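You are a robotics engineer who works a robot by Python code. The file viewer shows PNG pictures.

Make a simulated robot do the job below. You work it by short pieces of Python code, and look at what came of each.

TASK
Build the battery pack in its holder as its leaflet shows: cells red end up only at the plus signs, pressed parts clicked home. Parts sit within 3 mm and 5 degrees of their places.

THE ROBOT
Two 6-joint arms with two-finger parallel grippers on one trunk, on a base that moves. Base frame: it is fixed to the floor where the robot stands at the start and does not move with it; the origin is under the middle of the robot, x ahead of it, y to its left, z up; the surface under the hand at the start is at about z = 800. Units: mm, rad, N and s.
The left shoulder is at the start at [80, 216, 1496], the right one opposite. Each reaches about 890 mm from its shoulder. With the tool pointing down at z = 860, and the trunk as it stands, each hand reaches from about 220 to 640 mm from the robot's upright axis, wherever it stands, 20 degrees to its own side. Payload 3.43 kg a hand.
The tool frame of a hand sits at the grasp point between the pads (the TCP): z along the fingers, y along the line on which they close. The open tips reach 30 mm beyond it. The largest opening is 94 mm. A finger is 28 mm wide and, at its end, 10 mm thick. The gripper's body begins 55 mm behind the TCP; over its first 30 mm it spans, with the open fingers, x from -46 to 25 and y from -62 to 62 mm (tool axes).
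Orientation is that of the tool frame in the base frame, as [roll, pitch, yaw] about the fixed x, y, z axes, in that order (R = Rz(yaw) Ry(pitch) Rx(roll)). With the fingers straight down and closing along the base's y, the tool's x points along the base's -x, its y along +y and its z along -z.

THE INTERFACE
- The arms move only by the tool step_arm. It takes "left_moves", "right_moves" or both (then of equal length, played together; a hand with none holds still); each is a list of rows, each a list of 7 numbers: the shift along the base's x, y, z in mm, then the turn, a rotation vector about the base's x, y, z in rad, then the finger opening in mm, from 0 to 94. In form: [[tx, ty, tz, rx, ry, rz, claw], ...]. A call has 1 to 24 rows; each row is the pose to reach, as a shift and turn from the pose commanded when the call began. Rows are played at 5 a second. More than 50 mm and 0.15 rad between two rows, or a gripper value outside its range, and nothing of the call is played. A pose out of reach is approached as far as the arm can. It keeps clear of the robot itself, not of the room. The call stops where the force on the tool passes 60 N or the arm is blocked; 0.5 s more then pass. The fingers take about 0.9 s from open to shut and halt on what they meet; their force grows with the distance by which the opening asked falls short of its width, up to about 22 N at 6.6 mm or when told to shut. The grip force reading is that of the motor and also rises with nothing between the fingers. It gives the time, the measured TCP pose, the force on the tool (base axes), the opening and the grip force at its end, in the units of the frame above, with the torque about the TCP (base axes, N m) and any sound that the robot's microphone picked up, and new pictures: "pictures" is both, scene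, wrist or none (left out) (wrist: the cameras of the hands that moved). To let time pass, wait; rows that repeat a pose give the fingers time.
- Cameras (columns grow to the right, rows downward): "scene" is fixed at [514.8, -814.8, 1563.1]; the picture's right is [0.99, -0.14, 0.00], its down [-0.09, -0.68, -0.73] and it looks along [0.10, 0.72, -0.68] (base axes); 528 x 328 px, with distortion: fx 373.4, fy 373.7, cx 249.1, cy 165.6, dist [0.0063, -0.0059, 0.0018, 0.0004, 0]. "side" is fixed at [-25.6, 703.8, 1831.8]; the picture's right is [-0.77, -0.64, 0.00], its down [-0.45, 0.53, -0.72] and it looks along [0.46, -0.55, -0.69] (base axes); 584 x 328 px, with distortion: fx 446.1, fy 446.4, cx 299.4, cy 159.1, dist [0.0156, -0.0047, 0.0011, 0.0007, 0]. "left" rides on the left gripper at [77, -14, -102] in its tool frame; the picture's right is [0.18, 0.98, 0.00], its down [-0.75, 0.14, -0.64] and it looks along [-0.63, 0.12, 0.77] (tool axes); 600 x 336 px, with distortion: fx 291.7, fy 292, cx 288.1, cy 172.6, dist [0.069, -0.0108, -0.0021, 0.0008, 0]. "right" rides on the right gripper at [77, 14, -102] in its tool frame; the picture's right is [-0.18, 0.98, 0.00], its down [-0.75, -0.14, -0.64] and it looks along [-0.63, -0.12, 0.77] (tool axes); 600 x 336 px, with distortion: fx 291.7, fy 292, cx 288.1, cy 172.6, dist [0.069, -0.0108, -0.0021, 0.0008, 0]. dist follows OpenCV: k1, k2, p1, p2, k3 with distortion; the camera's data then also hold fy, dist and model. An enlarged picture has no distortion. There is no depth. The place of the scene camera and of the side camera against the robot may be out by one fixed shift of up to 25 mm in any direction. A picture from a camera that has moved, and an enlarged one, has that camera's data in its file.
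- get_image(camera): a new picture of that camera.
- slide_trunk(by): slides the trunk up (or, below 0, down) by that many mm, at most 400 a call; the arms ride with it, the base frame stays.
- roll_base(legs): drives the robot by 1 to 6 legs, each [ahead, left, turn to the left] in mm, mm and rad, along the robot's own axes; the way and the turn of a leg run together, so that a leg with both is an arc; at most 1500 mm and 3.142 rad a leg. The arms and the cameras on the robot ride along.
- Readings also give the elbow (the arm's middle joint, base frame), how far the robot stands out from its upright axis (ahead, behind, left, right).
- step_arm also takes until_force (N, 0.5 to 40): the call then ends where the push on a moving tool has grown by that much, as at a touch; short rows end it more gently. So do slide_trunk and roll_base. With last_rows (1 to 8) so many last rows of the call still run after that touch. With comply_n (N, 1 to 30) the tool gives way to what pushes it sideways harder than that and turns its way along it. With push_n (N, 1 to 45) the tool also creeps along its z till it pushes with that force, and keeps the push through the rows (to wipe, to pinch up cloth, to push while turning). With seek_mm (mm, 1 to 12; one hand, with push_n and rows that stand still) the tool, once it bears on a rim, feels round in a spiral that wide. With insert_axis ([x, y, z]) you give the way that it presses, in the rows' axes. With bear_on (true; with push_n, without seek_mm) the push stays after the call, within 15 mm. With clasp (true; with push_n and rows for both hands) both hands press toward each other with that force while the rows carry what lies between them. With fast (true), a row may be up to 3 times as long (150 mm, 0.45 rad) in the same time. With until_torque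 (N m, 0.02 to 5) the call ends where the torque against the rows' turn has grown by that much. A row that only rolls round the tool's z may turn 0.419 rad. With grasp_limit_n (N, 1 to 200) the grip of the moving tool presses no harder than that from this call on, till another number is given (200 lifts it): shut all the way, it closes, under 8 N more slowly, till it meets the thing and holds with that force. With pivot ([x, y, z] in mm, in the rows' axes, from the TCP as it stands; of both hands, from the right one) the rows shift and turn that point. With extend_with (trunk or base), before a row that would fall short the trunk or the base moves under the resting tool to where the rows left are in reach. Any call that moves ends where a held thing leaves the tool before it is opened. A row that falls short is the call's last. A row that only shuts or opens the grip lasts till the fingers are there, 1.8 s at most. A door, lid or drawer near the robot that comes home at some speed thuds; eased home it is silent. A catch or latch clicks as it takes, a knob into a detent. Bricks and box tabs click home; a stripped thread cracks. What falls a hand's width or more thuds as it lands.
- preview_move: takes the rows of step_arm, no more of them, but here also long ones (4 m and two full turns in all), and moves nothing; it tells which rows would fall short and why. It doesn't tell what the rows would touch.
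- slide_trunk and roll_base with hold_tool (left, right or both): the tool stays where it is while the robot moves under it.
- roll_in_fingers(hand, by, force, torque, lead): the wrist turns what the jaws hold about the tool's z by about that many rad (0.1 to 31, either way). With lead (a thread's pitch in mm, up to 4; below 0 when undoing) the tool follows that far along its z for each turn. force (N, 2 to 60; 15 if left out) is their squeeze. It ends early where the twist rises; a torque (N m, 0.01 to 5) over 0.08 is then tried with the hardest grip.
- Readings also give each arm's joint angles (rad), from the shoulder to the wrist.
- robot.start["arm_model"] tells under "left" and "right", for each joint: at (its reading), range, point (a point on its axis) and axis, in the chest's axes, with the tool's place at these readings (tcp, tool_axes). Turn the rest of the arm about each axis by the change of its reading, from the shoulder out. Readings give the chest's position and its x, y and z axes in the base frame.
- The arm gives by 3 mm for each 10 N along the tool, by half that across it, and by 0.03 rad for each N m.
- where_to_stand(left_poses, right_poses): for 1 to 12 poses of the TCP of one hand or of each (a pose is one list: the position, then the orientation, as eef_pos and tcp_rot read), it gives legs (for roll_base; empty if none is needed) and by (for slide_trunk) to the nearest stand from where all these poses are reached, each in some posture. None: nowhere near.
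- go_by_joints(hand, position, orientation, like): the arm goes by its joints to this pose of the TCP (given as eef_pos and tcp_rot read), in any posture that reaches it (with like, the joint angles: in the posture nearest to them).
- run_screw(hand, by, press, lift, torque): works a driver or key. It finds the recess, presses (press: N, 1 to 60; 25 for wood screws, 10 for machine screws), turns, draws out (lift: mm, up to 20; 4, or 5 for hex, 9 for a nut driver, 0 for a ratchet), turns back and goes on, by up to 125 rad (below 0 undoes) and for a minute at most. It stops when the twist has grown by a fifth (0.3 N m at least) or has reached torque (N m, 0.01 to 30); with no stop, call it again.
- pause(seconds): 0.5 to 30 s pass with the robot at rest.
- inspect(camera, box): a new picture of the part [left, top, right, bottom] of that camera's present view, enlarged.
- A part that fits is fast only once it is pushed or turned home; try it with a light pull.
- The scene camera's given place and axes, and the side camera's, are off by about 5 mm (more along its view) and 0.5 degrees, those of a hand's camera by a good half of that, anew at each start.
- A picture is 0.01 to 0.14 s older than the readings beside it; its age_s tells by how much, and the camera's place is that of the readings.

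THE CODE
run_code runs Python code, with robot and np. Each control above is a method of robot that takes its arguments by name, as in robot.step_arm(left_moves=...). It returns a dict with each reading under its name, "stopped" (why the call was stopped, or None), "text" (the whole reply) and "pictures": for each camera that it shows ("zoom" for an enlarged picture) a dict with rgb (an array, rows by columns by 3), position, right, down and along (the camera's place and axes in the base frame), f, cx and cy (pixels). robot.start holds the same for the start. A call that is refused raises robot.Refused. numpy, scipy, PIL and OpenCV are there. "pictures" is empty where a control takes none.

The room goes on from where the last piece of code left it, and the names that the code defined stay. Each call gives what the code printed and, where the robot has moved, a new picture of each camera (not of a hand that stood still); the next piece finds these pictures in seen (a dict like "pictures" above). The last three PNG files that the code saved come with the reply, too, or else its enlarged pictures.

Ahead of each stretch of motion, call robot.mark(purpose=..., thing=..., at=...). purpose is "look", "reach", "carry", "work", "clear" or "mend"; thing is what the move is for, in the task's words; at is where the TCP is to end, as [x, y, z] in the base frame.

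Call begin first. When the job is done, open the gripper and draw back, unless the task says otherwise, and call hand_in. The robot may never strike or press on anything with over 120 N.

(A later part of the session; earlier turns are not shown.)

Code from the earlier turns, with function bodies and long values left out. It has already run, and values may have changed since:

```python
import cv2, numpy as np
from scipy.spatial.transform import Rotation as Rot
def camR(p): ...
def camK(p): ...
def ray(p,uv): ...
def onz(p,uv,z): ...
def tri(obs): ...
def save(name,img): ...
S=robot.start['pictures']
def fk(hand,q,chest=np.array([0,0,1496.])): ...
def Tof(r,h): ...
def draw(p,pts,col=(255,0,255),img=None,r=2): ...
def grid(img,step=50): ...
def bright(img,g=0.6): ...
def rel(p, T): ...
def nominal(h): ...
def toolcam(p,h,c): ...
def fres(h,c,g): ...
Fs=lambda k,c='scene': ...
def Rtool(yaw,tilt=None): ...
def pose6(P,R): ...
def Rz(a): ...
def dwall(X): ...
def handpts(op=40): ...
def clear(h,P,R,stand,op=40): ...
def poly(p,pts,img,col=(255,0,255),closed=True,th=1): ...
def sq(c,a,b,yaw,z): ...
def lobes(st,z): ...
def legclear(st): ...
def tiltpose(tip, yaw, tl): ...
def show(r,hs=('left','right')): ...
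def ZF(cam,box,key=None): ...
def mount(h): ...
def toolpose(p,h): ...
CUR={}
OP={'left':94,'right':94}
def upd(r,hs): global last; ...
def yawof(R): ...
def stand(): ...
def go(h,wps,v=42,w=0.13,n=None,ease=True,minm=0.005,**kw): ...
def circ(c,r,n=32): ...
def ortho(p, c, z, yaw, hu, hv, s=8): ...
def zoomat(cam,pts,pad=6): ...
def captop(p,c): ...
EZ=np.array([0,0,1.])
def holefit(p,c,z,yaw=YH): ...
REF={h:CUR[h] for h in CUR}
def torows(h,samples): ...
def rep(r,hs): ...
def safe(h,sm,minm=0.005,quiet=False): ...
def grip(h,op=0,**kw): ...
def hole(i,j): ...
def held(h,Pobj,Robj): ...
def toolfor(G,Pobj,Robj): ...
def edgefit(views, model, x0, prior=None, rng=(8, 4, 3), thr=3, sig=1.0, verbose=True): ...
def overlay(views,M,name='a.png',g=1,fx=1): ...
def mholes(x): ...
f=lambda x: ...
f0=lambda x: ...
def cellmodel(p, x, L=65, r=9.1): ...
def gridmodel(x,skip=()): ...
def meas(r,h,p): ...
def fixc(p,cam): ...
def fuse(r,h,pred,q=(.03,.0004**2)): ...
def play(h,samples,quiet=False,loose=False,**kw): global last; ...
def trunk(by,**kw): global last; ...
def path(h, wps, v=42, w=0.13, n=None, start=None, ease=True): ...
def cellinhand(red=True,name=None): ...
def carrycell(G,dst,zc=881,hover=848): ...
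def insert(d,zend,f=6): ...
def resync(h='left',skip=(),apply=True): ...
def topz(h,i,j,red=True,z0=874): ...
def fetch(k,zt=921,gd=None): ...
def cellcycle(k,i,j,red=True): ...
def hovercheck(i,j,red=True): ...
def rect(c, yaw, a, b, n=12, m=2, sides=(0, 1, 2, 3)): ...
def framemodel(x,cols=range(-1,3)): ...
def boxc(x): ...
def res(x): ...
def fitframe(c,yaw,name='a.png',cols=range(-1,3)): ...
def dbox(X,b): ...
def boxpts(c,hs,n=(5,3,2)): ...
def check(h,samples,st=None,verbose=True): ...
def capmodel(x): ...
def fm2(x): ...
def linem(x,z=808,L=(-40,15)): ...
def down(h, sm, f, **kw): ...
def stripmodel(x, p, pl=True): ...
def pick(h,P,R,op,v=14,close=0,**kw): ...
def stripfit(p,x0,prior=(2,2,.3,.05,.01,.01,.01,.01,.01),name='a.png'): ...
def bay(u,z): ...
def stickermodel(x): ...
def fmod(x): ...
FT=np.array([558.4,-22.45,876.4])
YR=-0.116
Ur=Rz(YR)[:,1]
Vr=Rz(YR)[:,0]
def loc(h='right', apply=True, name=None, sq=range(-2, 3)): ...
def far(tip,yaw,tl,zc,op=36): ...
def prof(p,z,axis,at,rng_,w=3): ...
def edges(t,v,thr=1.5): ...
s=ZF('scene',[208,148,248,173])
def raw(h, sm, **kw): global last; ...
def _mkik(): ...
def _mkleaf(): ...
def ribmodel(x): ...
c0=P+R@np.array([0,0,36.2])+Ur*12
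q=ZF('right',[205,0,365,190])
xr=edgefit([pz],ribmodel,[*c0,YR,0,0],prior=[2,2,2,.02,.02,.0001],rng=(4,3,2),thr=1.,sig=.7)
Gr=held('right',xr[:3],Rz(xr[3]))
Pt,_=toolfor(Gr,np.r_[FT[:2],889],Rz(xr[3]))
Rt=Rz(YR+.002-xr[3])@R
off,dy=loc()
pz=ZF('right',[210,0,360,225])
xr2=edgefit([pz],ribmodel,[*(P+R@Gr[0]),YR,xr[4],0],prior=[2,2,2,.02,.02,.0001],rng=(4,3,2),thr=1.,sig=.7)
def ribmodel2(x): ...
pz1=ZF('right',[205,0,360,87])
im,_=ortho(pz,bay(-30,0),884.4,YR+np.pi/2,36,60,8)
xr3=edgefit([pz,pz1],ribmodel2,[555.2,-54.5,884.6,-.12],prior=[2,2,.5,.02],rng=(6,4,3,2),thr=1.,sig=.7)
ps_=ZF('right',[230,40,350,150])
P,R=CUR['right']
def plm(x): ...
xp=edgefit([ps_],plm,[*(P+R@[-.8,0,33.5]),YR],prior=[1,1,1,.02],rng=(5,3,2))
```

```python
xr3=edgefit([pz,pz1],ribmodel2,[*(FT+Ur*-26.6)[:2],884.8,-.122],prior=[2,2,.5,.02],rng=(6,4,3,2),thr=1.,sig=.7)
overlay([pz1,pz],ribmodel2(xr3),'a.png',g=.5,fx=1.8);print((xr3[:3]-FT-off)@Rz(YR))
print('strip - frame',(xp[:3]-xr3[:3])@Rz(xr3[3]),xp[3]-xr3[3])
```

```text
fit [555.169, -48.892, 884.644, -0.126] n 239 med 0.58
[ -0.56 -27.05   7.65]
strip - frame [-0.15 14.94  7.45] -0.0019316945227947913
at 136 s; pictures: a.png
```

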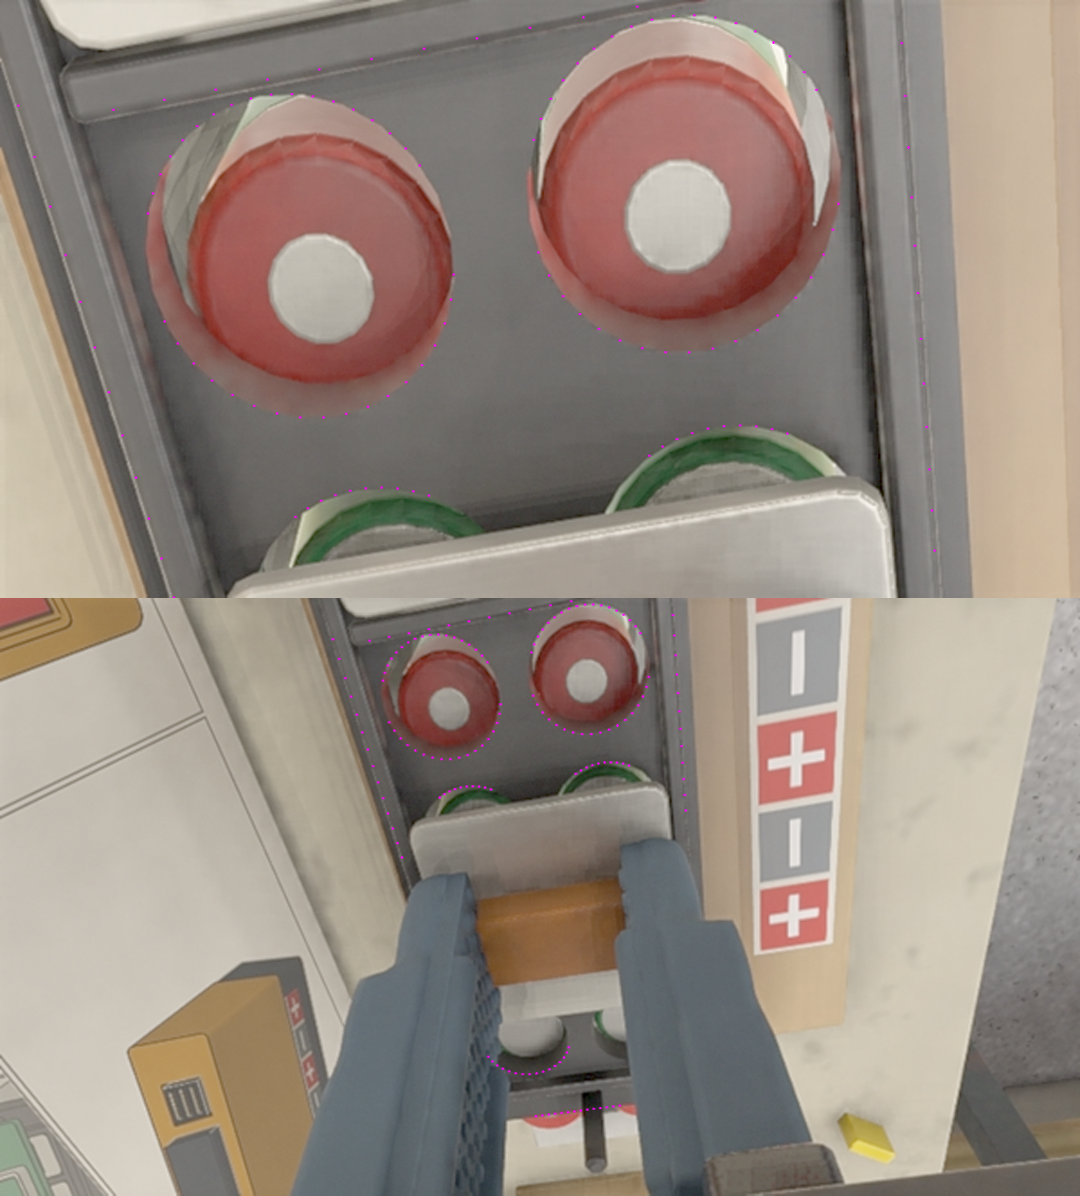

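```python
P,R=REF['right'];Uf=Rz(xr3[3])[:,1];Vf=Rz(xr3[3])[:,0];Pt=P-Uf*27.0+Vf*.1
robot.mark(purpose='mend',thing='orange strip',at=[*Pt[:2].tolist(),920.3])
r=play('right',path('right',[(Pt+EZ*.5+Uf*2,R,0,16),(Pt,R,0,4)]))
pz=ZF('right',[210,0,360,225]);P,R=CUR['right']
xq=edgefit([pz],ribmodel,[*xr3,0,0],prior=[1,1,.3,.005,.001,.0001],rng=(4,3,2),thr=1.,sig=.7);overlay([pz],ribmodel(xq),'a.png',g=.5,fx=2)
Gp=np.array([-0.92,-0.19,33.71]);print('strip - frame',(P+R@Gp-xq[:3])@Rz(xq[3]))
cen=xq[:2];A1=ZF('right',[205,55,305,111]);B1=ZF('right',[270,45,370,101]);Ur0,Vr0=Ur,Vr;Ur,Vr=Rz(xq[3])[:,1],Rz(xq[3])[:,0]
for v,a in((17.5,A1),(-17.5,B1)): print('u edges',v,edges(*prof(a,xq[2]+3,'u',v,(-41,-30),1),4))
print('back',edges(*prof(A1,xq[2]+3,'v',-29,(20,27),1.),6),'front',edges(*prof(B1,xq[2]+3,'v',-29,(-27,-20),1.),6));Ur,Vr=Ur0,Vr0
```

```text
t 136.7 stopped: None
  right [553.3 -61.7 925.9] yaw 1.460 z-axis [   -0.    -1. -1000.] F [-0.1, -0.7, 0.2] T [-0.03, -0.01, 0.02] op 25.1 21.9
    resid [-0.1 -0.   0.3] [-3.  1. -0.]
fit [554.824, -48.91, 884.603, -0.123, 0.0, 0.0] n 124 med 0.44
strip - frame [  0.22 -12.03   7.57]
u edges 17.5 [(-37.6, -235), (-36.8, 69), (-36.2, -22), (-34.7, -36), (-34.2, -35), (-33.2, 179), (-32.3, 114), (-31.6, -80)]
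u edges -17.5 [(-37.2, -251), (-36.7, 80), (-36.2, -20), (-34.7, -42), (-34.4, 36), (-34.1, -86), (-33.1, 122), (-32.1, 178), (-31.5, -131)]
back [(23.3, -298), (25.1, 48), (25.4, -121), (26.8, 110)] front [(-26.0, 33), (-25.8, -51), (-25.4, 32), (-23.6, -80), (-23.0, 115), (-22.7, -140), (-22.2, 349), (-21.5, -63)]
at 137 s; pictures: scene, right, side, a.png
```

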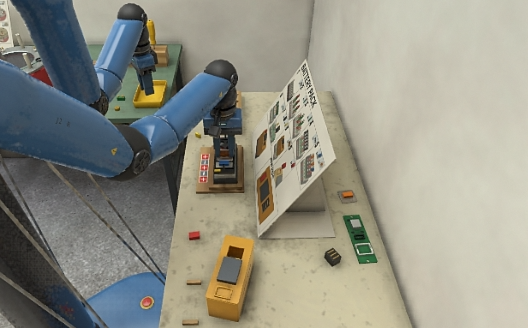

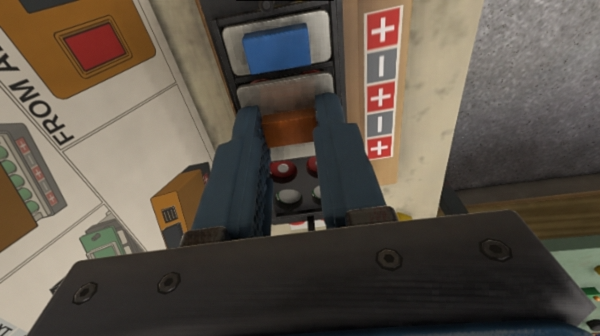

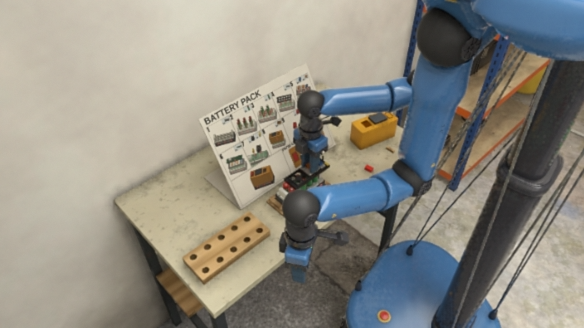

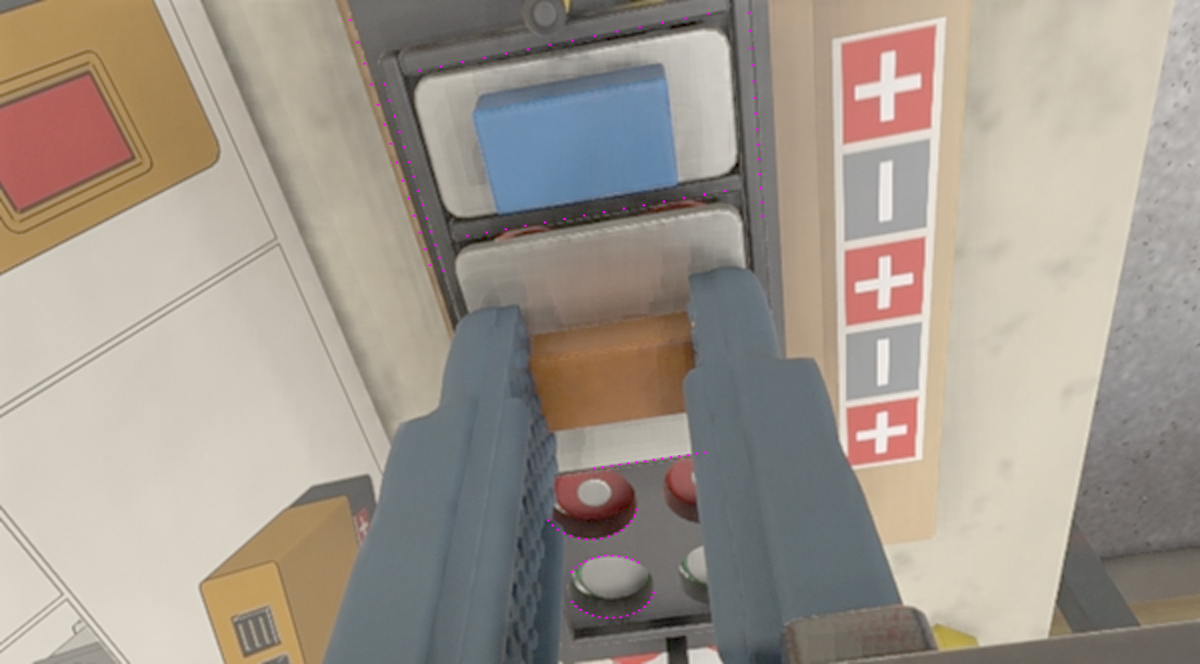

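```python
P,R=REF['right'];Pxy=(P+Uf*.55-Vf*.25)[:2]
r=down('right',[(np.r_[Pxy,z],R,0) for z in(924.5,922.5,920.8,919.6)],4)
save('c.png',cv2.resize(bright(ZF('side',[285,155,345,189])['rgb'],.6),None,fx=1.5,fy=1.5))
save('a.png',cv2.resize(bright(ZF('right',[205,0,365,190])['rgb'],.6),None,fx=1.6,fy=1.6));print(loc())
```

```text
t 138.4 stopped: stopped in row 4 (right hand): the force on the tool changed by as much as was asked; the commanded pose now lies on the row's line, as far along as the tool got
  right [553.1 -60.  920.9] yaw 1.460 z-axis [    0.    -1. -1000.] F [0.2, 0.6, 0.9] T [0.04, -0.05, 0.0] op 25.1 21.8
    heard: snap
    stopped in row 4 (right hand): the force on the tool changed by as much as was asked; the commanded pose now lies on the row's line, as far along as the tool got
    resid [-0.   1.2  1.3] [ 0. -0.  0.]
fit [494.516, -14.919, 807.299, -0.115, 10.072, 10.856] n 126 med 0.2
sticker off [-0.23 -0.1  -0.29] 0.002
(array([-0.23, -0.1 , -0.29]), np.float64(0.00197050334777317))
at 138 s; pictures: scene, right, side, c.png, a.png
```

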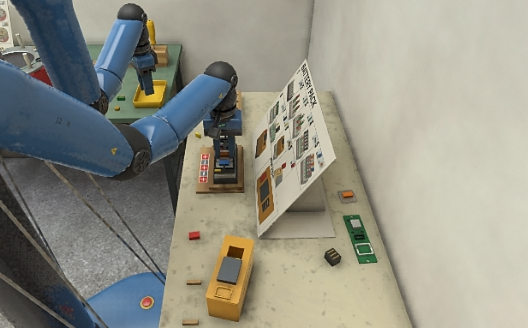

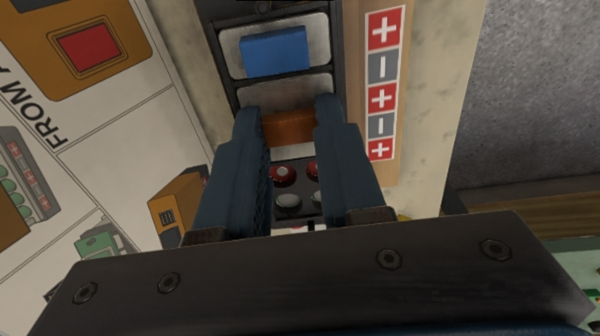

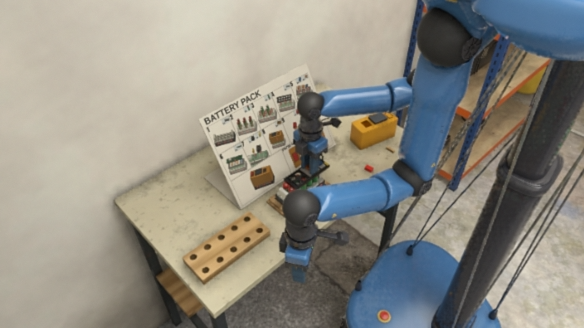

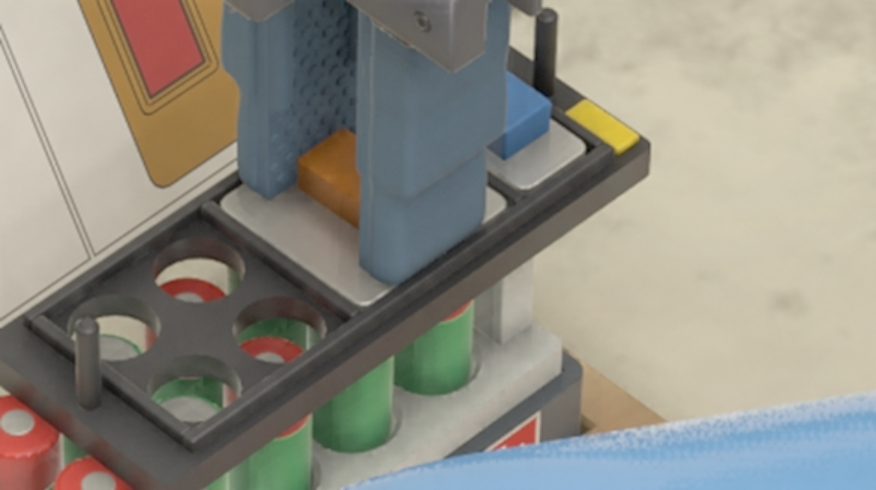

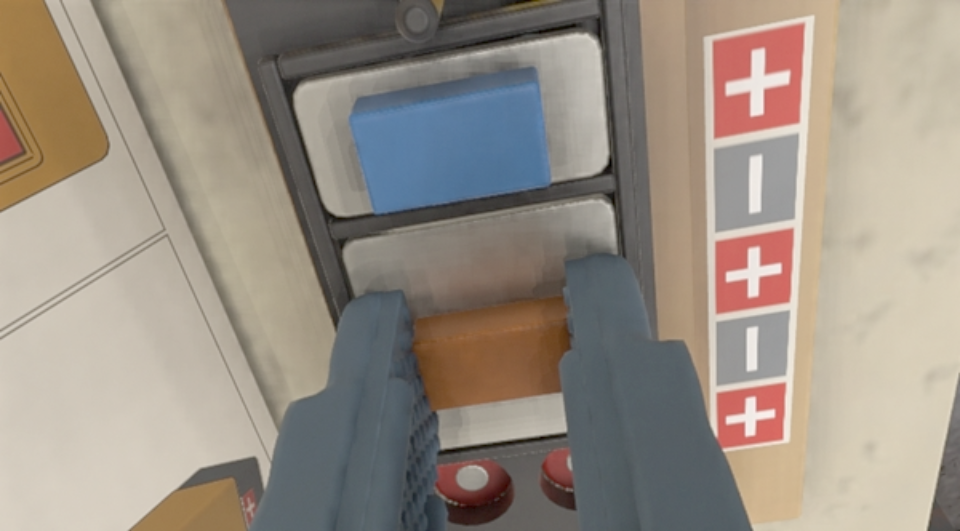

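```python
def _wrap(name):
    f=getattr(robot,name)
    def g(**kw):
        r=f(**kw)
        if 'heard' in r.get('text',''): print('   [%s]'%name,[l for l in r['text'].split('\n') if 'heard' in l])
        return r
    return g
_insp=_wrap('inspect')
def Z(cam,box): return _insp(camera=cam,box=[int(b) for b in box])['pictures']['zoom']
P,R=REF['right'];Pg=np.r_[(xq[:3]-Uf*6)[:2],908.6];Rg=Rtool(np.pi/2+xq[3])
robot.mark(purpose='mend',thing='frame',at=Pg.tolist())
OP['right']=68
r=play('right',[(P,R,68)]);assert r['right_opening']>64
sm=path('right',[(Pg,Rg,68,8)]);sm.append((Pg,Rg,0));r=play('right',sm)
pz=ZF('right',[190,0,380,235]);P,R=CUR['right']
def ribmodel3(x):
    c=np.array(x[:3]);R=Rz(x[3])@Rot.from_rotvec([x[4],0,0]).as_matrix();out=[]
    L=lambda a,b,n=14:c+np.linspace(a,b,n)@R.T
    for s_ in(-1,1): out.append((L([s_*25.4,-50,3],[s_*25.4,-24,3]),0))
    out.append((L([-20,13.2,3],[20,13.2,3]),0))
    for v_ in(-12,12):
        for u_ in(24,48):
            t=np.linspace(.3,2.8,16);out.append((c+np.c_[v_+9.515*np.cos(t),u_+9.515*np.sin(t),0*t]@R.T,0))
            t=np.linspace(4.0,5.4,10)
            if u_==48: out.append((c+np.c_[v_+9.515*np.cos(t),u_+9.515*np.sin(t),0*t]@R.T,0))
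    out.append((L([-20,-34.85,3],[20,-34.85,3]),0));out.append((L([-20,70.8,0],[20,70.8,0]),0))
    return out
xg=edgefit([pz],ribmodel3,[*xq[:4],0],prior=[2,2,1,.01,.002],rng=(4,3,2),thr=1.,sig=.7);overlay([pz],ribmodel3(xg),'a.png',g=.5,fx=2.2)
Gf2=held('right',xg[:3],Rz(xg[3]));print(Gf2[0])
```

```text
t 139.4 stopped: None
  right [553.1 -60.9 920.8] yaw 1.460 z-axis [   -0.    -1. -1000.] F [-0.6, -0.3, 0.2] T [-0.02, 0.02, -0.01] op 68.7 0.1
    resid [-0.1  0.9 -0.4] [ 1. -1.  0.]
t 141.5 stopped: None
  right [554.1 -55.  908.4] yaw 1.447 z-axis [   -0.     0. -1000.] F [-0.4, -0.3, 0.1] T [0.0, -0.01, 0.0] op 55.6 21.3
    resid [ 0.  -0.4 -0.8] [ 2.  2. -4.]
fit [555.444, -47.97, 884.799, -0.124, -0.0] n 113 med 0.49
[-7.1  -0.5  23.58]
at 142 s; pictures: scene, right, side, a.png
```

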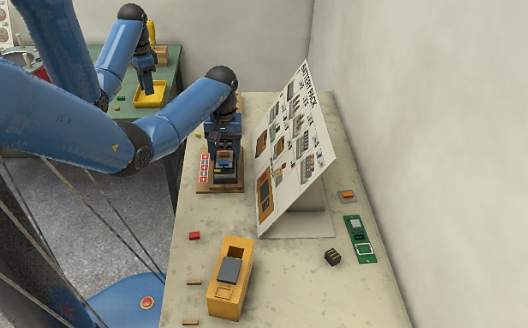

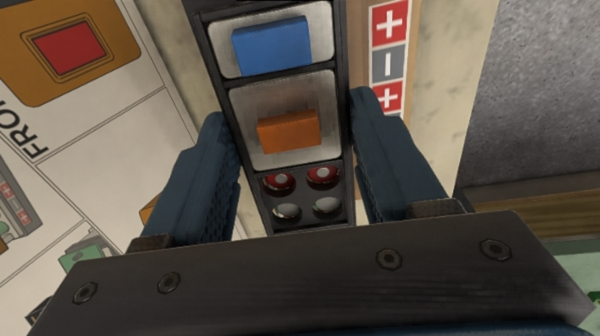

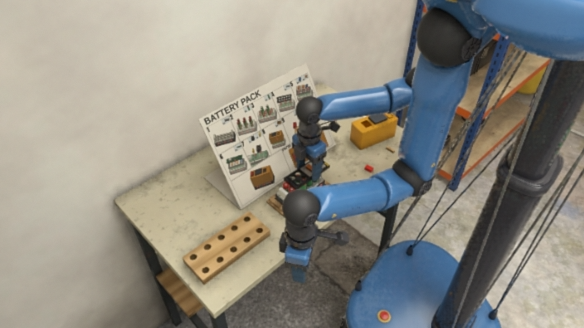

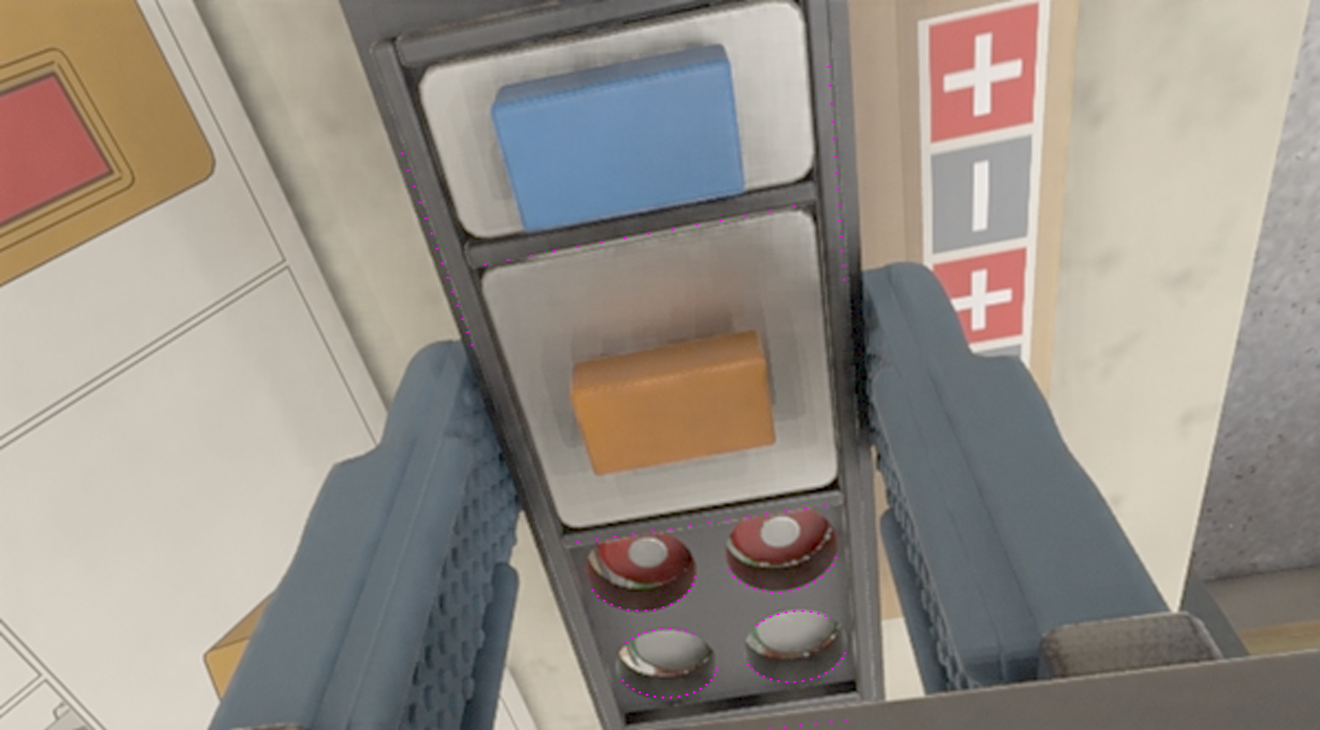

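```python
P,R=REF['right'];Pt,Rt=toolfor(Gf2,np.r_[FT[:2],887.5],Rz(YR))
robot.mark(purpose='mend',thing='frame',at=[*Pt[:2].tolist(),900])
r=play('right',path('right',[(P+EZ*4,R,0,5),(Pt+EZ*1-Ur*3,Rt,0,14),(Pt,Rt,0,6)]))
off,dy=loc(sq=(-2,-1,0))
pz=ZF('right',[190,0,380,235]);P,R=CUR['right'];pc=ZF('right',[250,150,360,230])
xg2=edgefit([pz],ribmodel3,[*(P+R@Gf2[0]),YR,0],prior=[2,2,1,.01,.002],rng=(3,2),thr=1.,sig=.7)
print('frame - seat',(xg2[:3]-FT-off)@Rz(YR),xg2[3]-YR-dy)
M=[(circ(np.r_[(FT+off+Ur*u+Vr*v)[:2],876.5],rr,24),0) for u,rr0 in((24,7.55),(48,3.4)) for v in(-12,12) for rr in(rr0,9.1)]
overlay([pc],M,'a.png',g=.5,fx=2)
```

```text
t 142.7 stopped: None
  right [557.1 -29.6 911. ] yaw 1.454 z-axis [   -0.     1. -1000.] F [0.5, 0.0, -0.2] T [-0.01, 0.02, 0.01] op 55.6 21.8
    resid [ 0.2 -0.8 -0.4] [ 2.  0. -2.]
fit [494.81, -14.892, 807.282, -0.116, 10.074, 10.854] n 48 med 0.21
sticker off [ 0.06 -0.07 -0.31] 0.0018
fit [558.586, -21.812, 886.864, -0.118, -0.003] n 129 med 0.49
frame - seat [ 0.04  0.72 10.77] -0.0036977017466481715
at 143 s; pictures: scene, right, side, a.png
```

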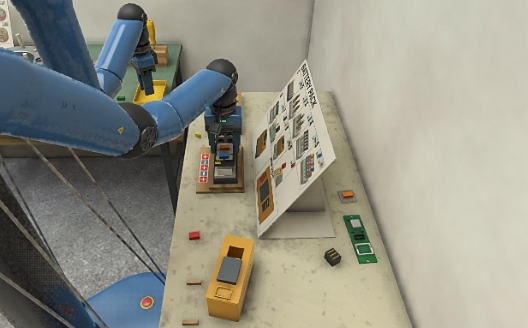

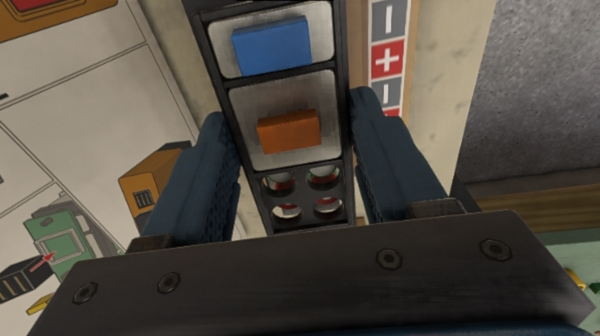

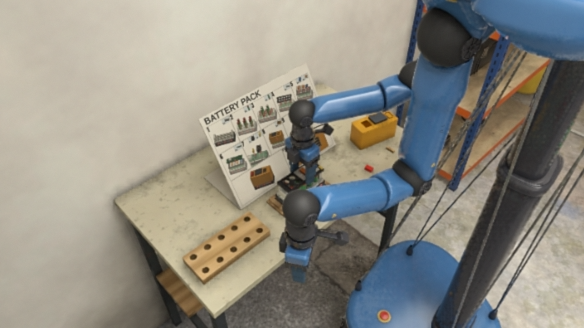

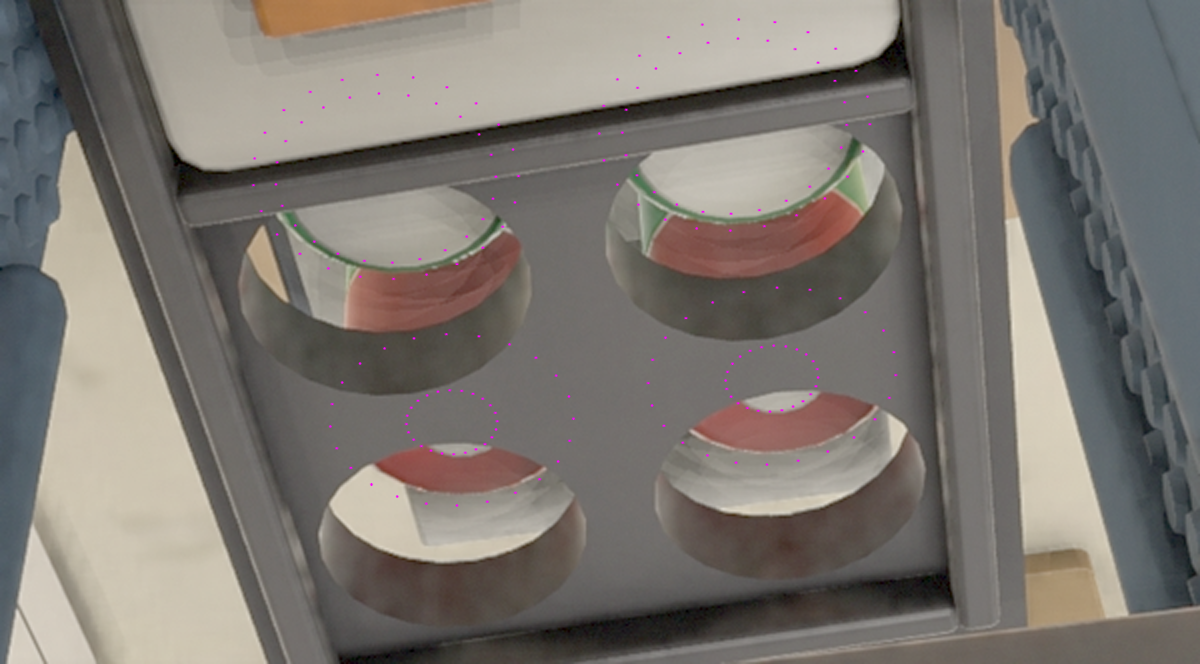

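```python
P,R=REF['right'];Pxy=(P-Ur*.5)[:2];R2=Rz(.003)@R
r=down('right',[(np.r_[Pxy,z],R2,0) for z in(909.5,907.5,905.5,903.5,901.5,899.5,897.5,895.5,893.5)],10)
off,dy=loc(sq=(-1,0));P,R=CUR['right'];print('frame top',P+R@Gf2[0]-off)
s7=ZF('scene',[208,148,248,173]);save('c.png',cv2.resize(np.hstack([bright(q_['rgb'][:,60:400],.6) for q_ in(s,s7)]),None,fx=1.3,fy=1.3))
save('a.png',cv2.resize(bright(ZF('right',[190,0,380,235])['rgb'],.55),None,fx=2,fy=2))
```

```text
t 145.1 stopped: stopped in row 9 (right hand): the force on the tool changed by as much as was asked; the commanded pose now lies on the row's line, as far along as the tool got
  right [556.8 -29.8 899.4] yaw 1.453 z-axis [   -2.    -1. -1000.] F [0.8, 1.1, 1.2] T [-0.12, 0.06, 0.02] op 55.6 22.4
    stopped in row 9 (right hand): the force on the tool changed by as much as was asked; the commanded pose now lies on the row's line, as far along as the tool got
    resid [-0.3  0.3  5.9] [-2.  1. -4.]
fit [495.001, -15.2, 806.642, -0.111, 10.073, 10.856] n 53 med 0.22
sticker off [ 0.26 -0.38 -0.95] 0.0066
frame top [558.13 -22.73 876.82]
at 145 s; pictures: scene, right, side, c.png, a.png
```

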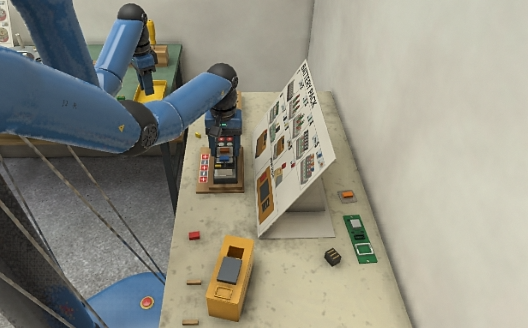

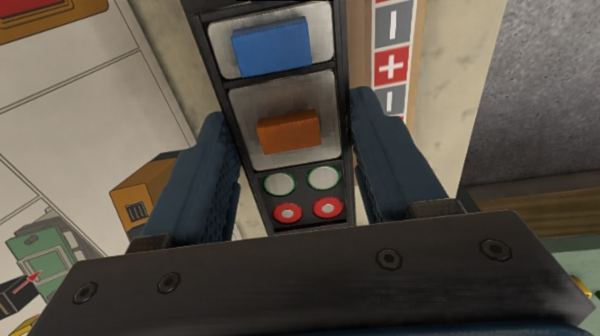

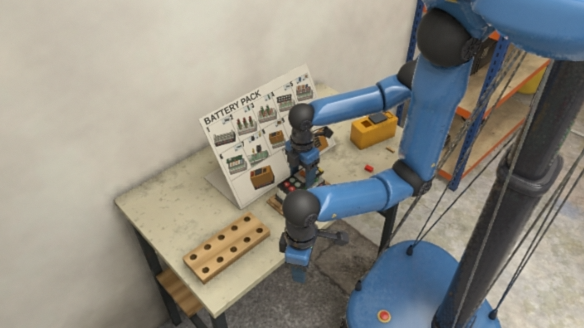

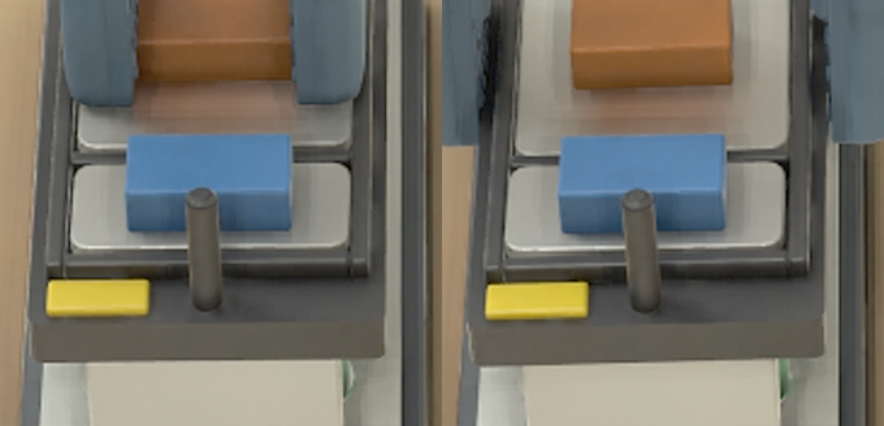

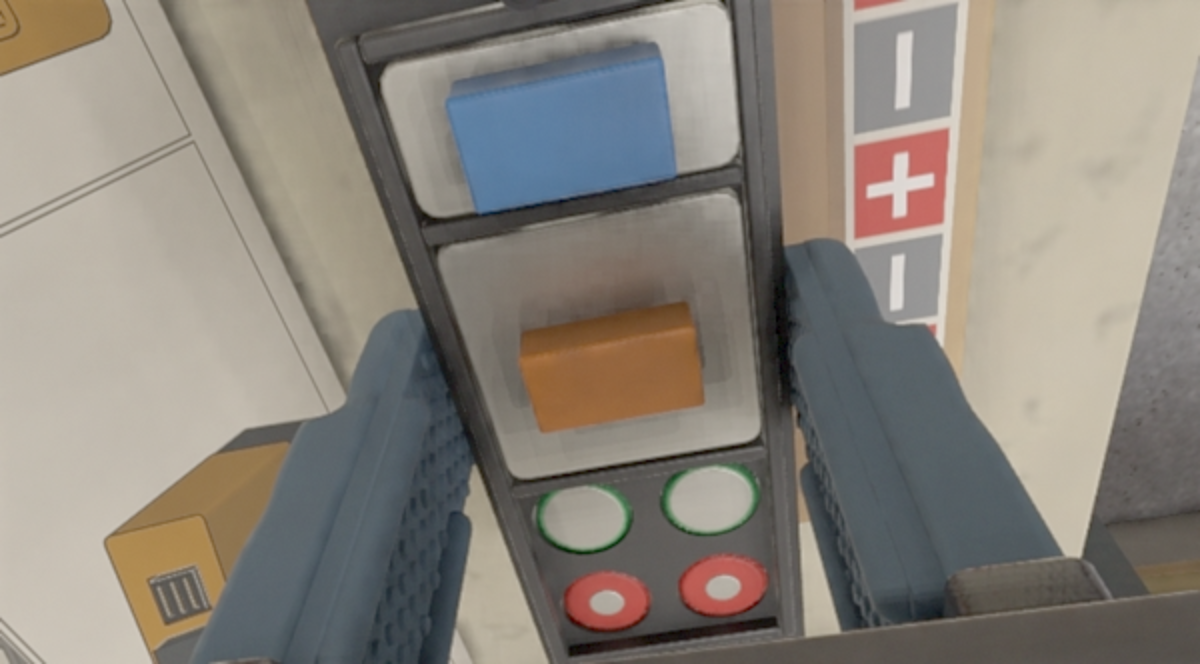

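```python
P,R=REF['right'];P=P+EZ*.7;REF['right']=(P,R)
robot.mark(purpose='clear',thing='frame',at=bay(-20,926).tolist())
OP['right']=70
r=play('right',[(P,R,70)]+path('right',[(P+EZ*14,R,70,12),(bay(-25,925),Rtool(np.pi/2+YR),70,16)]))
assert r['right_opening']>65 and r['right_eef_pos'][2]>922
robot.mark(purpose='work',thing='blue strip',at=bay(-45,917.5).tolist())
R=REF['right'][1];Pb=bay(-45,922.5)
r=play('right',[(bay(-32,925),R,45),(bay(-41,924),R,20),(Pb,R,2),(Pb,R,0)])
off,dy=loc()
save('c.png',cv2.resize(bright(ZF('side',[285,155,345,189])['rgb'],.6),None,fx=1.5,fy=1.5))
```

```text
t 147.0 stopped: None
  right [555.4 -47.4 925.1] yaw 1.454 z-axis [   -0.     0. -1000.] F [0.1, 0.2, 0.2] T [-0.01, 0.0, -0.03] op 69.6 0.1
    resid [-0.3 -0.3  0.2] [ 0.  1. -3.]
t 148.2 stopped: None
  right [552.9 -67.1 922.3] yaw 1.454 z-axis [   -0.    -0. -1000.] F [-0.5, 0.7, 0.2] T [-0.02, -0.01, -0.01] op 0.0 17.8
    resid [-1.2  0.2 -0.9] [-0.  1. -2.]
fit [495.179, -15.107, 807.135, -0.114, 10.073, 10.855] n 126 med 0.17
sticker off [ 0.43 -0.29 -0.46] 0.0032
at 148 s; pictures: scene, right, side, c.png
```

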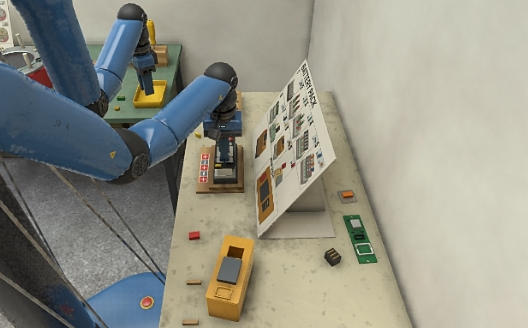

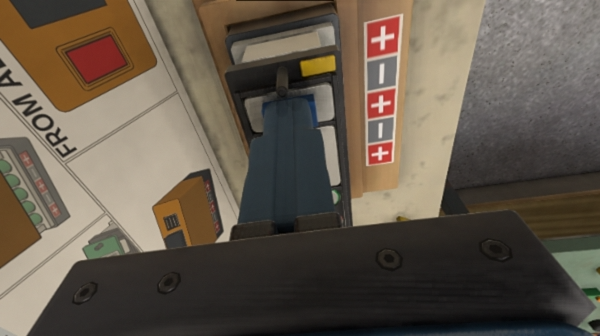

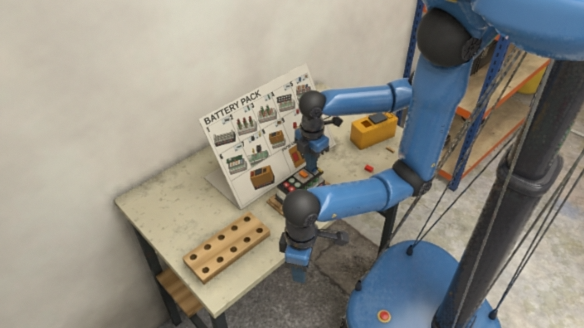

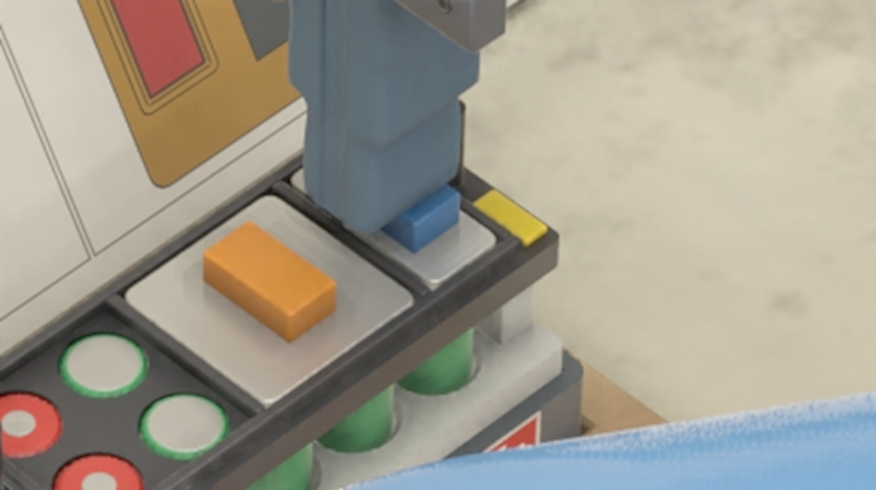

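```python
P,R=REF['right'];r=down('right',[(P-EZ*z,R,0) for z in(2.5,4.5,6.5,8.5,10.5,12)],9)
save('c.png',cv2.resize(bright(ZF('side',[285,155,345,189])['rgb'],.6),None,fx=1.5,fy=1.5));off,dy=loc()
```

```text
t 149.5 stopped: stopped in row 4 (right hand): the force on the tool changed by as much as was asked; the commanded pose now lies on the row's line, as far along as the tool got
  right [554.  -65.9 920.6] yaw 1.452 z-axis [   -3.    -1. -1000.] F [-0.4, -0.5, 0.3] T [0.02, -0.03, 0.01] op 0.0 17.2
    heard: snap
    stopped in row 4 (right hand): the force on the tool changed by as much as was asked; the commanded pose now lies on the row's line, as far along as the tool got
    resid [ 1.1  1.2 10.4] [-1.  2. -2.]
fit [493.845, -15.118, 806.831, -0.115, 10.07, 10.853] n 126 med 0.22
sticker off [-0.9  -0.3  -0.76] 0.0029
at 150 s; pictures: scene, side, c.png
```

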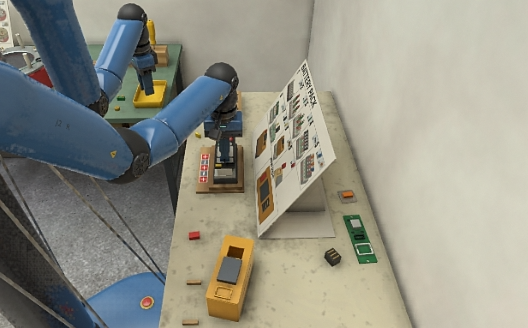

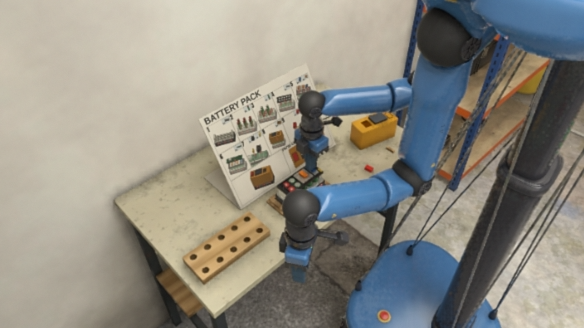

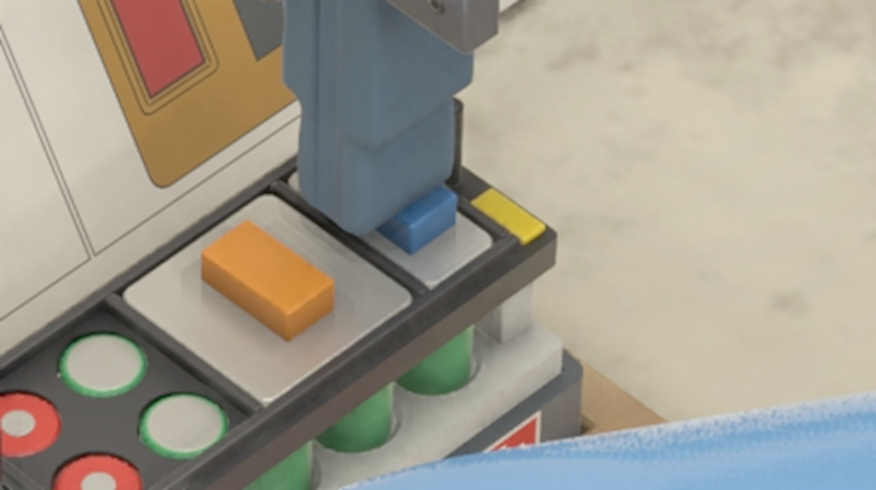

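```python
REF['right']=CUR['right']=(REF['right'][0]-off*.7,REF['right'][1])
def at_pose(p,P,R,h='right'):
    c=CUR[h];CUR[h]=(np.array(P,float),R);q=fixc(p,h);CUR[h]=c;return q
base=S['right']
q1=at_pose(base,(774.3,-432.6,1088.8),Rtool(0));q2=at_pose(base,(774.3,-432.56,1033.8),Rtool(0));q3=at_pose(base,(768.7,-432.8,884.9),Rtool(-.121))
print('table back edge',onz(q1,[(221,113),(598,86)],798),onz(q2,[(215,134),(598,108)],798),onz(q3,[(212,231),(598,185)],798))
print('rack foot',onz(q1,[(75,5),(0,40)],0),onz(q3,[(68,52),(0,92)],0), onz(fixc(S['side'],'side'),[(453,189)],0))
print('leaflet base corner',onz(q3,[(518,68)],800),onz(q2,[(424,24)],800))
def tiltpose(tip,yaw,tl):
    R=Rtool(-np.pi/2+yaw,Rz(yaw)[:,0]*tl);return np.array(tip,float)-R@np.array([-14,0,30.]),R
def dwall(X): return ((936+0.11*(X[:,1]+182))-X[:,0])*0.994
for zc in(1175,1200,1225,1250):
  for yaw,tl in((-.12,.85),(-.18,.75),(-.18,.85),(-.25,.85),(-.18,.95)):
    print(zc,yaw,tl,far((879.4,-172,802),yaw,tl,zc,38))
for zc in(1200,1225,1250,1441):
  print('bay',zc,far(bay(37,881),YR,.85,zc,30),far(bay(37,915),YR,.85,zc,30))
for zc in(1175,1200,1225,1250):
  c=clear('right',np.array([861,-343,832.]),Rtool(-np.pi/2-.053),(156,-272,.002,zc),46);print('board',zc,c and {k:np.round(v,2) for k,v in c.items()})
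```

```text
table back edge [[ 888.8  -554.24  798.  ]
 [ 950.08  -51.69  798.  ]] [[ 889.87 -553.06  798.  ]
 [ 944.87  -91.64  798.  ]] [[ 889.8  -549.16  798.  ]
 [ 929.96 -227.75  798.  ]]
rack foot [[  798.58 -1184.43     0.  ]
 [  858.64 -1520.99     0.  ]] [[  799.28 -1168.11     0.  ]
 [  844.51 -1482.16     0.  ]] [[  393.58 -1146.01     0.  ]]
leaflet base corner [[ 805.4  -302.23  800.  ]] [[ 805.97 -300.21  800.  ]]
1175 -0.12 0.85 ('m 0.53 leaf 36 wall 10 D 674', array([ 0.23,  0.99,  0.57,  0.82, -1.3 , -1.8 ]), array([ 551., -412., 1008.]))
1175 -0.18 0.75 ('m 0.63 leaf 19 wall 12 D 667', array([ 0.26,  0.97,  0.67,  0.69, -1.32, -1.95]), array([ 544., -403., 1000.]))
1175 -0.18 0.85 ('m 0.66 leaf 34 wall 12 D 665', array([ 0.24,  0.93,  0.69,  0.79, -1.3 , -1.9 ]), array([ 539., -413.,  988.]))
1175 -0.25 0.85 ('m 0.73 leaf 32 wall 15 D 655', array([ 0.25,  0.87,  0.81,  0.76, -1.28, -2.  ]), array([ 528., -413.,  970.]))
1175 -0.18 0.95 ('m 0.66 leaf 49 wall 13 D 665', array([ 0.22,  0.9 ,  0.7 ,  0.9 , -1.27, -1.83]), array([ 536., -421.,  979.]))
1200 -0.12 0.85 None
1200 -0.18 0.75 ('m 0.52 leaf 17 wall 12 D 675', array([ 0.26,  0.99,  0.55,  0.71, -1.25, -1.88]), array([ 547., -403., 1031.]))
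1200 -0.18 0.85 ('m 0.54 leaf 32 wall 12 D 673', array([ 0.24,  0.95,  0.58,  0.82, -1.23, -1.82]), array([ 543., -412., 1019.]))
1200 -0.25 0.85 ('m 0.68 leaf 30 wall 15 D 663', array([ 0.25,  0.88,  0.71,  0.78, -1.22, -1.93]), array([ 529., -413.,  997.]))
1200 -0.18 0.95 ('m 0.54 leaf 46 wall 13 D 674', array([ 0.22,  0.92,  0.57,  0.93, -1.2 , -1.75]), array([ 540., -420., 1011.]))
1225 -0.12 0.85 None
1225 -0.18 0.75 None
1225 -0.18 0.85 None
1225 -0.25 0.85 ('m 0.55 leaf 28 wall 15 D 672', array([ 0.25,  0.9 ,  0.59,  0.81, -1.15, -1.86]), array([ 534., -412., 1030.]))
1225 -0.18 0.95 None
1250 -0.12 0.85 None
1250 -0.18 0.75 None
1250 -0.18 0.85 None
1250 -0.25 0.85 None
1250 -0.18 0.95 None
bay 1200 ('m 0.34 leaf 89 wall 345 D 480', array([ 0.83,  0.41,  1.81,  0.46, -1.49, -2.66]), array([ 358., -355.,  883.])) ('m 0.30 leaf 106 wall 345 D 470', array([ 0.83,  0.47,  1.85,  0.46, -1.57, -2.7 ]), array([ 368., -343.,  893.]))
bay 1225 ('m 0.37 leaf 89 wall 345 D 489', array([ 0.83,  0.38,  1.77,  0.46, -1.43, -2.63]), array([ 350., -362.,  903.])) ('m 0.33 leaf 106 wall 345 D 477', array([ 0.83,  0.43,  1.82,  0.46, -1.51, -2.67]), array([ 360., -352.,  911.]))
bay 1250 ('m 0.41 leaf 89 wall 345 D 498', array([ 0.83,  0.35,  1.73,  0.47, -1.36, -2.59]), array([ 344., -369.,  923.])) ('m 0.36 leaf 106 wall 345 D 486', array([ 0.83,  0.39,  1.79,  0.46, -1.45, -2.64]), array([ 353., -360.,  930.]))
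bay 1441 ('m 0.74 leaf 89 wall 345 D 602', array([ 0.83,  0.29,  1.21,  0.62, -0.86, -2.26]), array([ 331., -384., 1105.])) ('m 0.66 leaf 106 wall 345 D 580', array([ 0.83,  0.28,  1.34,  0.57, -0.95, -2.34]), array([ 328., -387., 1103.]))
board 1175 {'m': np.float64(0.23), 'leaf': np.float64(32.1), 'wall': np.float64(6.42), 'D': np.float64(656.12), 'q': array([ 0.23,  0.99,  0.79,  0.  , -1.78, -1.85]), 'el': array([ 550.78, -414.7 , 1006.7 ])}
board 1200 {'m': np.float64(0.3), 'leaf': np.float64(30.74), 'wall': np.float64(6.42), 'D': np.float64(661.83), 'q': array([ 0.23,  0.98,  0.73, -0.  , -1.71, -1.85]), 'el': array([ 549.47, -415.  , 1029.15])}
board 1225 {'m': np.float64(0.38), 'leaf': np.float64(29.45), 'wall': np.float64(6.42), 'D': np.float64(668.43), 'q': array([ 0.23,  0.98,  0.65,  0.  , -1.63, -1.85]), 'el': array([ 549.87, -414.91, 1054.92])}
board 1250 {'m': np.float64(0.48), 'leaf': np.float64(27.85), 'wall': np.float64(6.42), 'D': np.float64(675.88), 'q': array([ 0.23,  1.  ,  0.53,  0.  , -1.53, -1.85]), 'el': array([ 553.11, -414.16, 1086.38])}
at 150 s; pictures: none, as the robot has not moved
```

```python
p=ZF('scene',[175,55,275,175]);P,R=CUR['right']
im,_=None,None
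# view in the vertical plane through the tool axis, along the tool's y
def planeview(p,O,ex,ez,xr,zr,s=4):
    a,b=np.meshgrid(np.arange(xr[0],xr[1],1/s),np.arange(zr[1],zr[0],-1/s));X=O+a.reshape(-1,1)*ex+b.reshape(-1,1)*ez
    Y=(X-p['position'])@camR(p).T;K=camK(p);u=(K[0,0]*Y[:,0]/Y[:,2]+K[0,2]).reshape(a.shape);v=(K[1,1]*Y[:,1]/Y[:,2]+K[1,2]).reshape(a.shape)
    im=bright(cv2.remap(p['rgb'],u.astype(np.float32),v.astype(np.float32),cv2.INTER_CUBIC),.6)
    for k in range(int(xr[0])//10*10+10,int(xr[1]),10):
        x=int((k-xr[0])*s);cv2.line(im,(x,0),(x,im.shape[0]),(255,255,0) if k%50 else (255,0,255),1) if k in(-50,50,0) else cv2.line(im,(x,0),(x,8),(255,255,0),1);cv2.putText(im,str(k),(x-8,20),0,.3,(255,255,0),1)
    for k in range(0,int(zr[1]),20): cv2.putText(im,str(k),(2,int((zr[1]-k)*s)),0,.35,(255,255,0),1)
    return im
a=planeview(p,P,-R[:,1],-R[:,2],(-90,90),(-50,270),3)
Pl,Rl=REF['left'];pl_=ZF('scene',[105,0,185,100]);ps_=ZF('side',[255,180,365,290])
b=planeview(ps_,Pl,Rl[:,0],-Rl[:,2],(-90,130),(-50,270),3)
save('a.png',np.hstack([a,b]));save('b.png',cv2.resize(bright(ZF('side',[285,90,355,190])['rgb'],.6),None,fx=2,fy=2))
```

```text
at 150 s; pictures: a.png, b.png
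```

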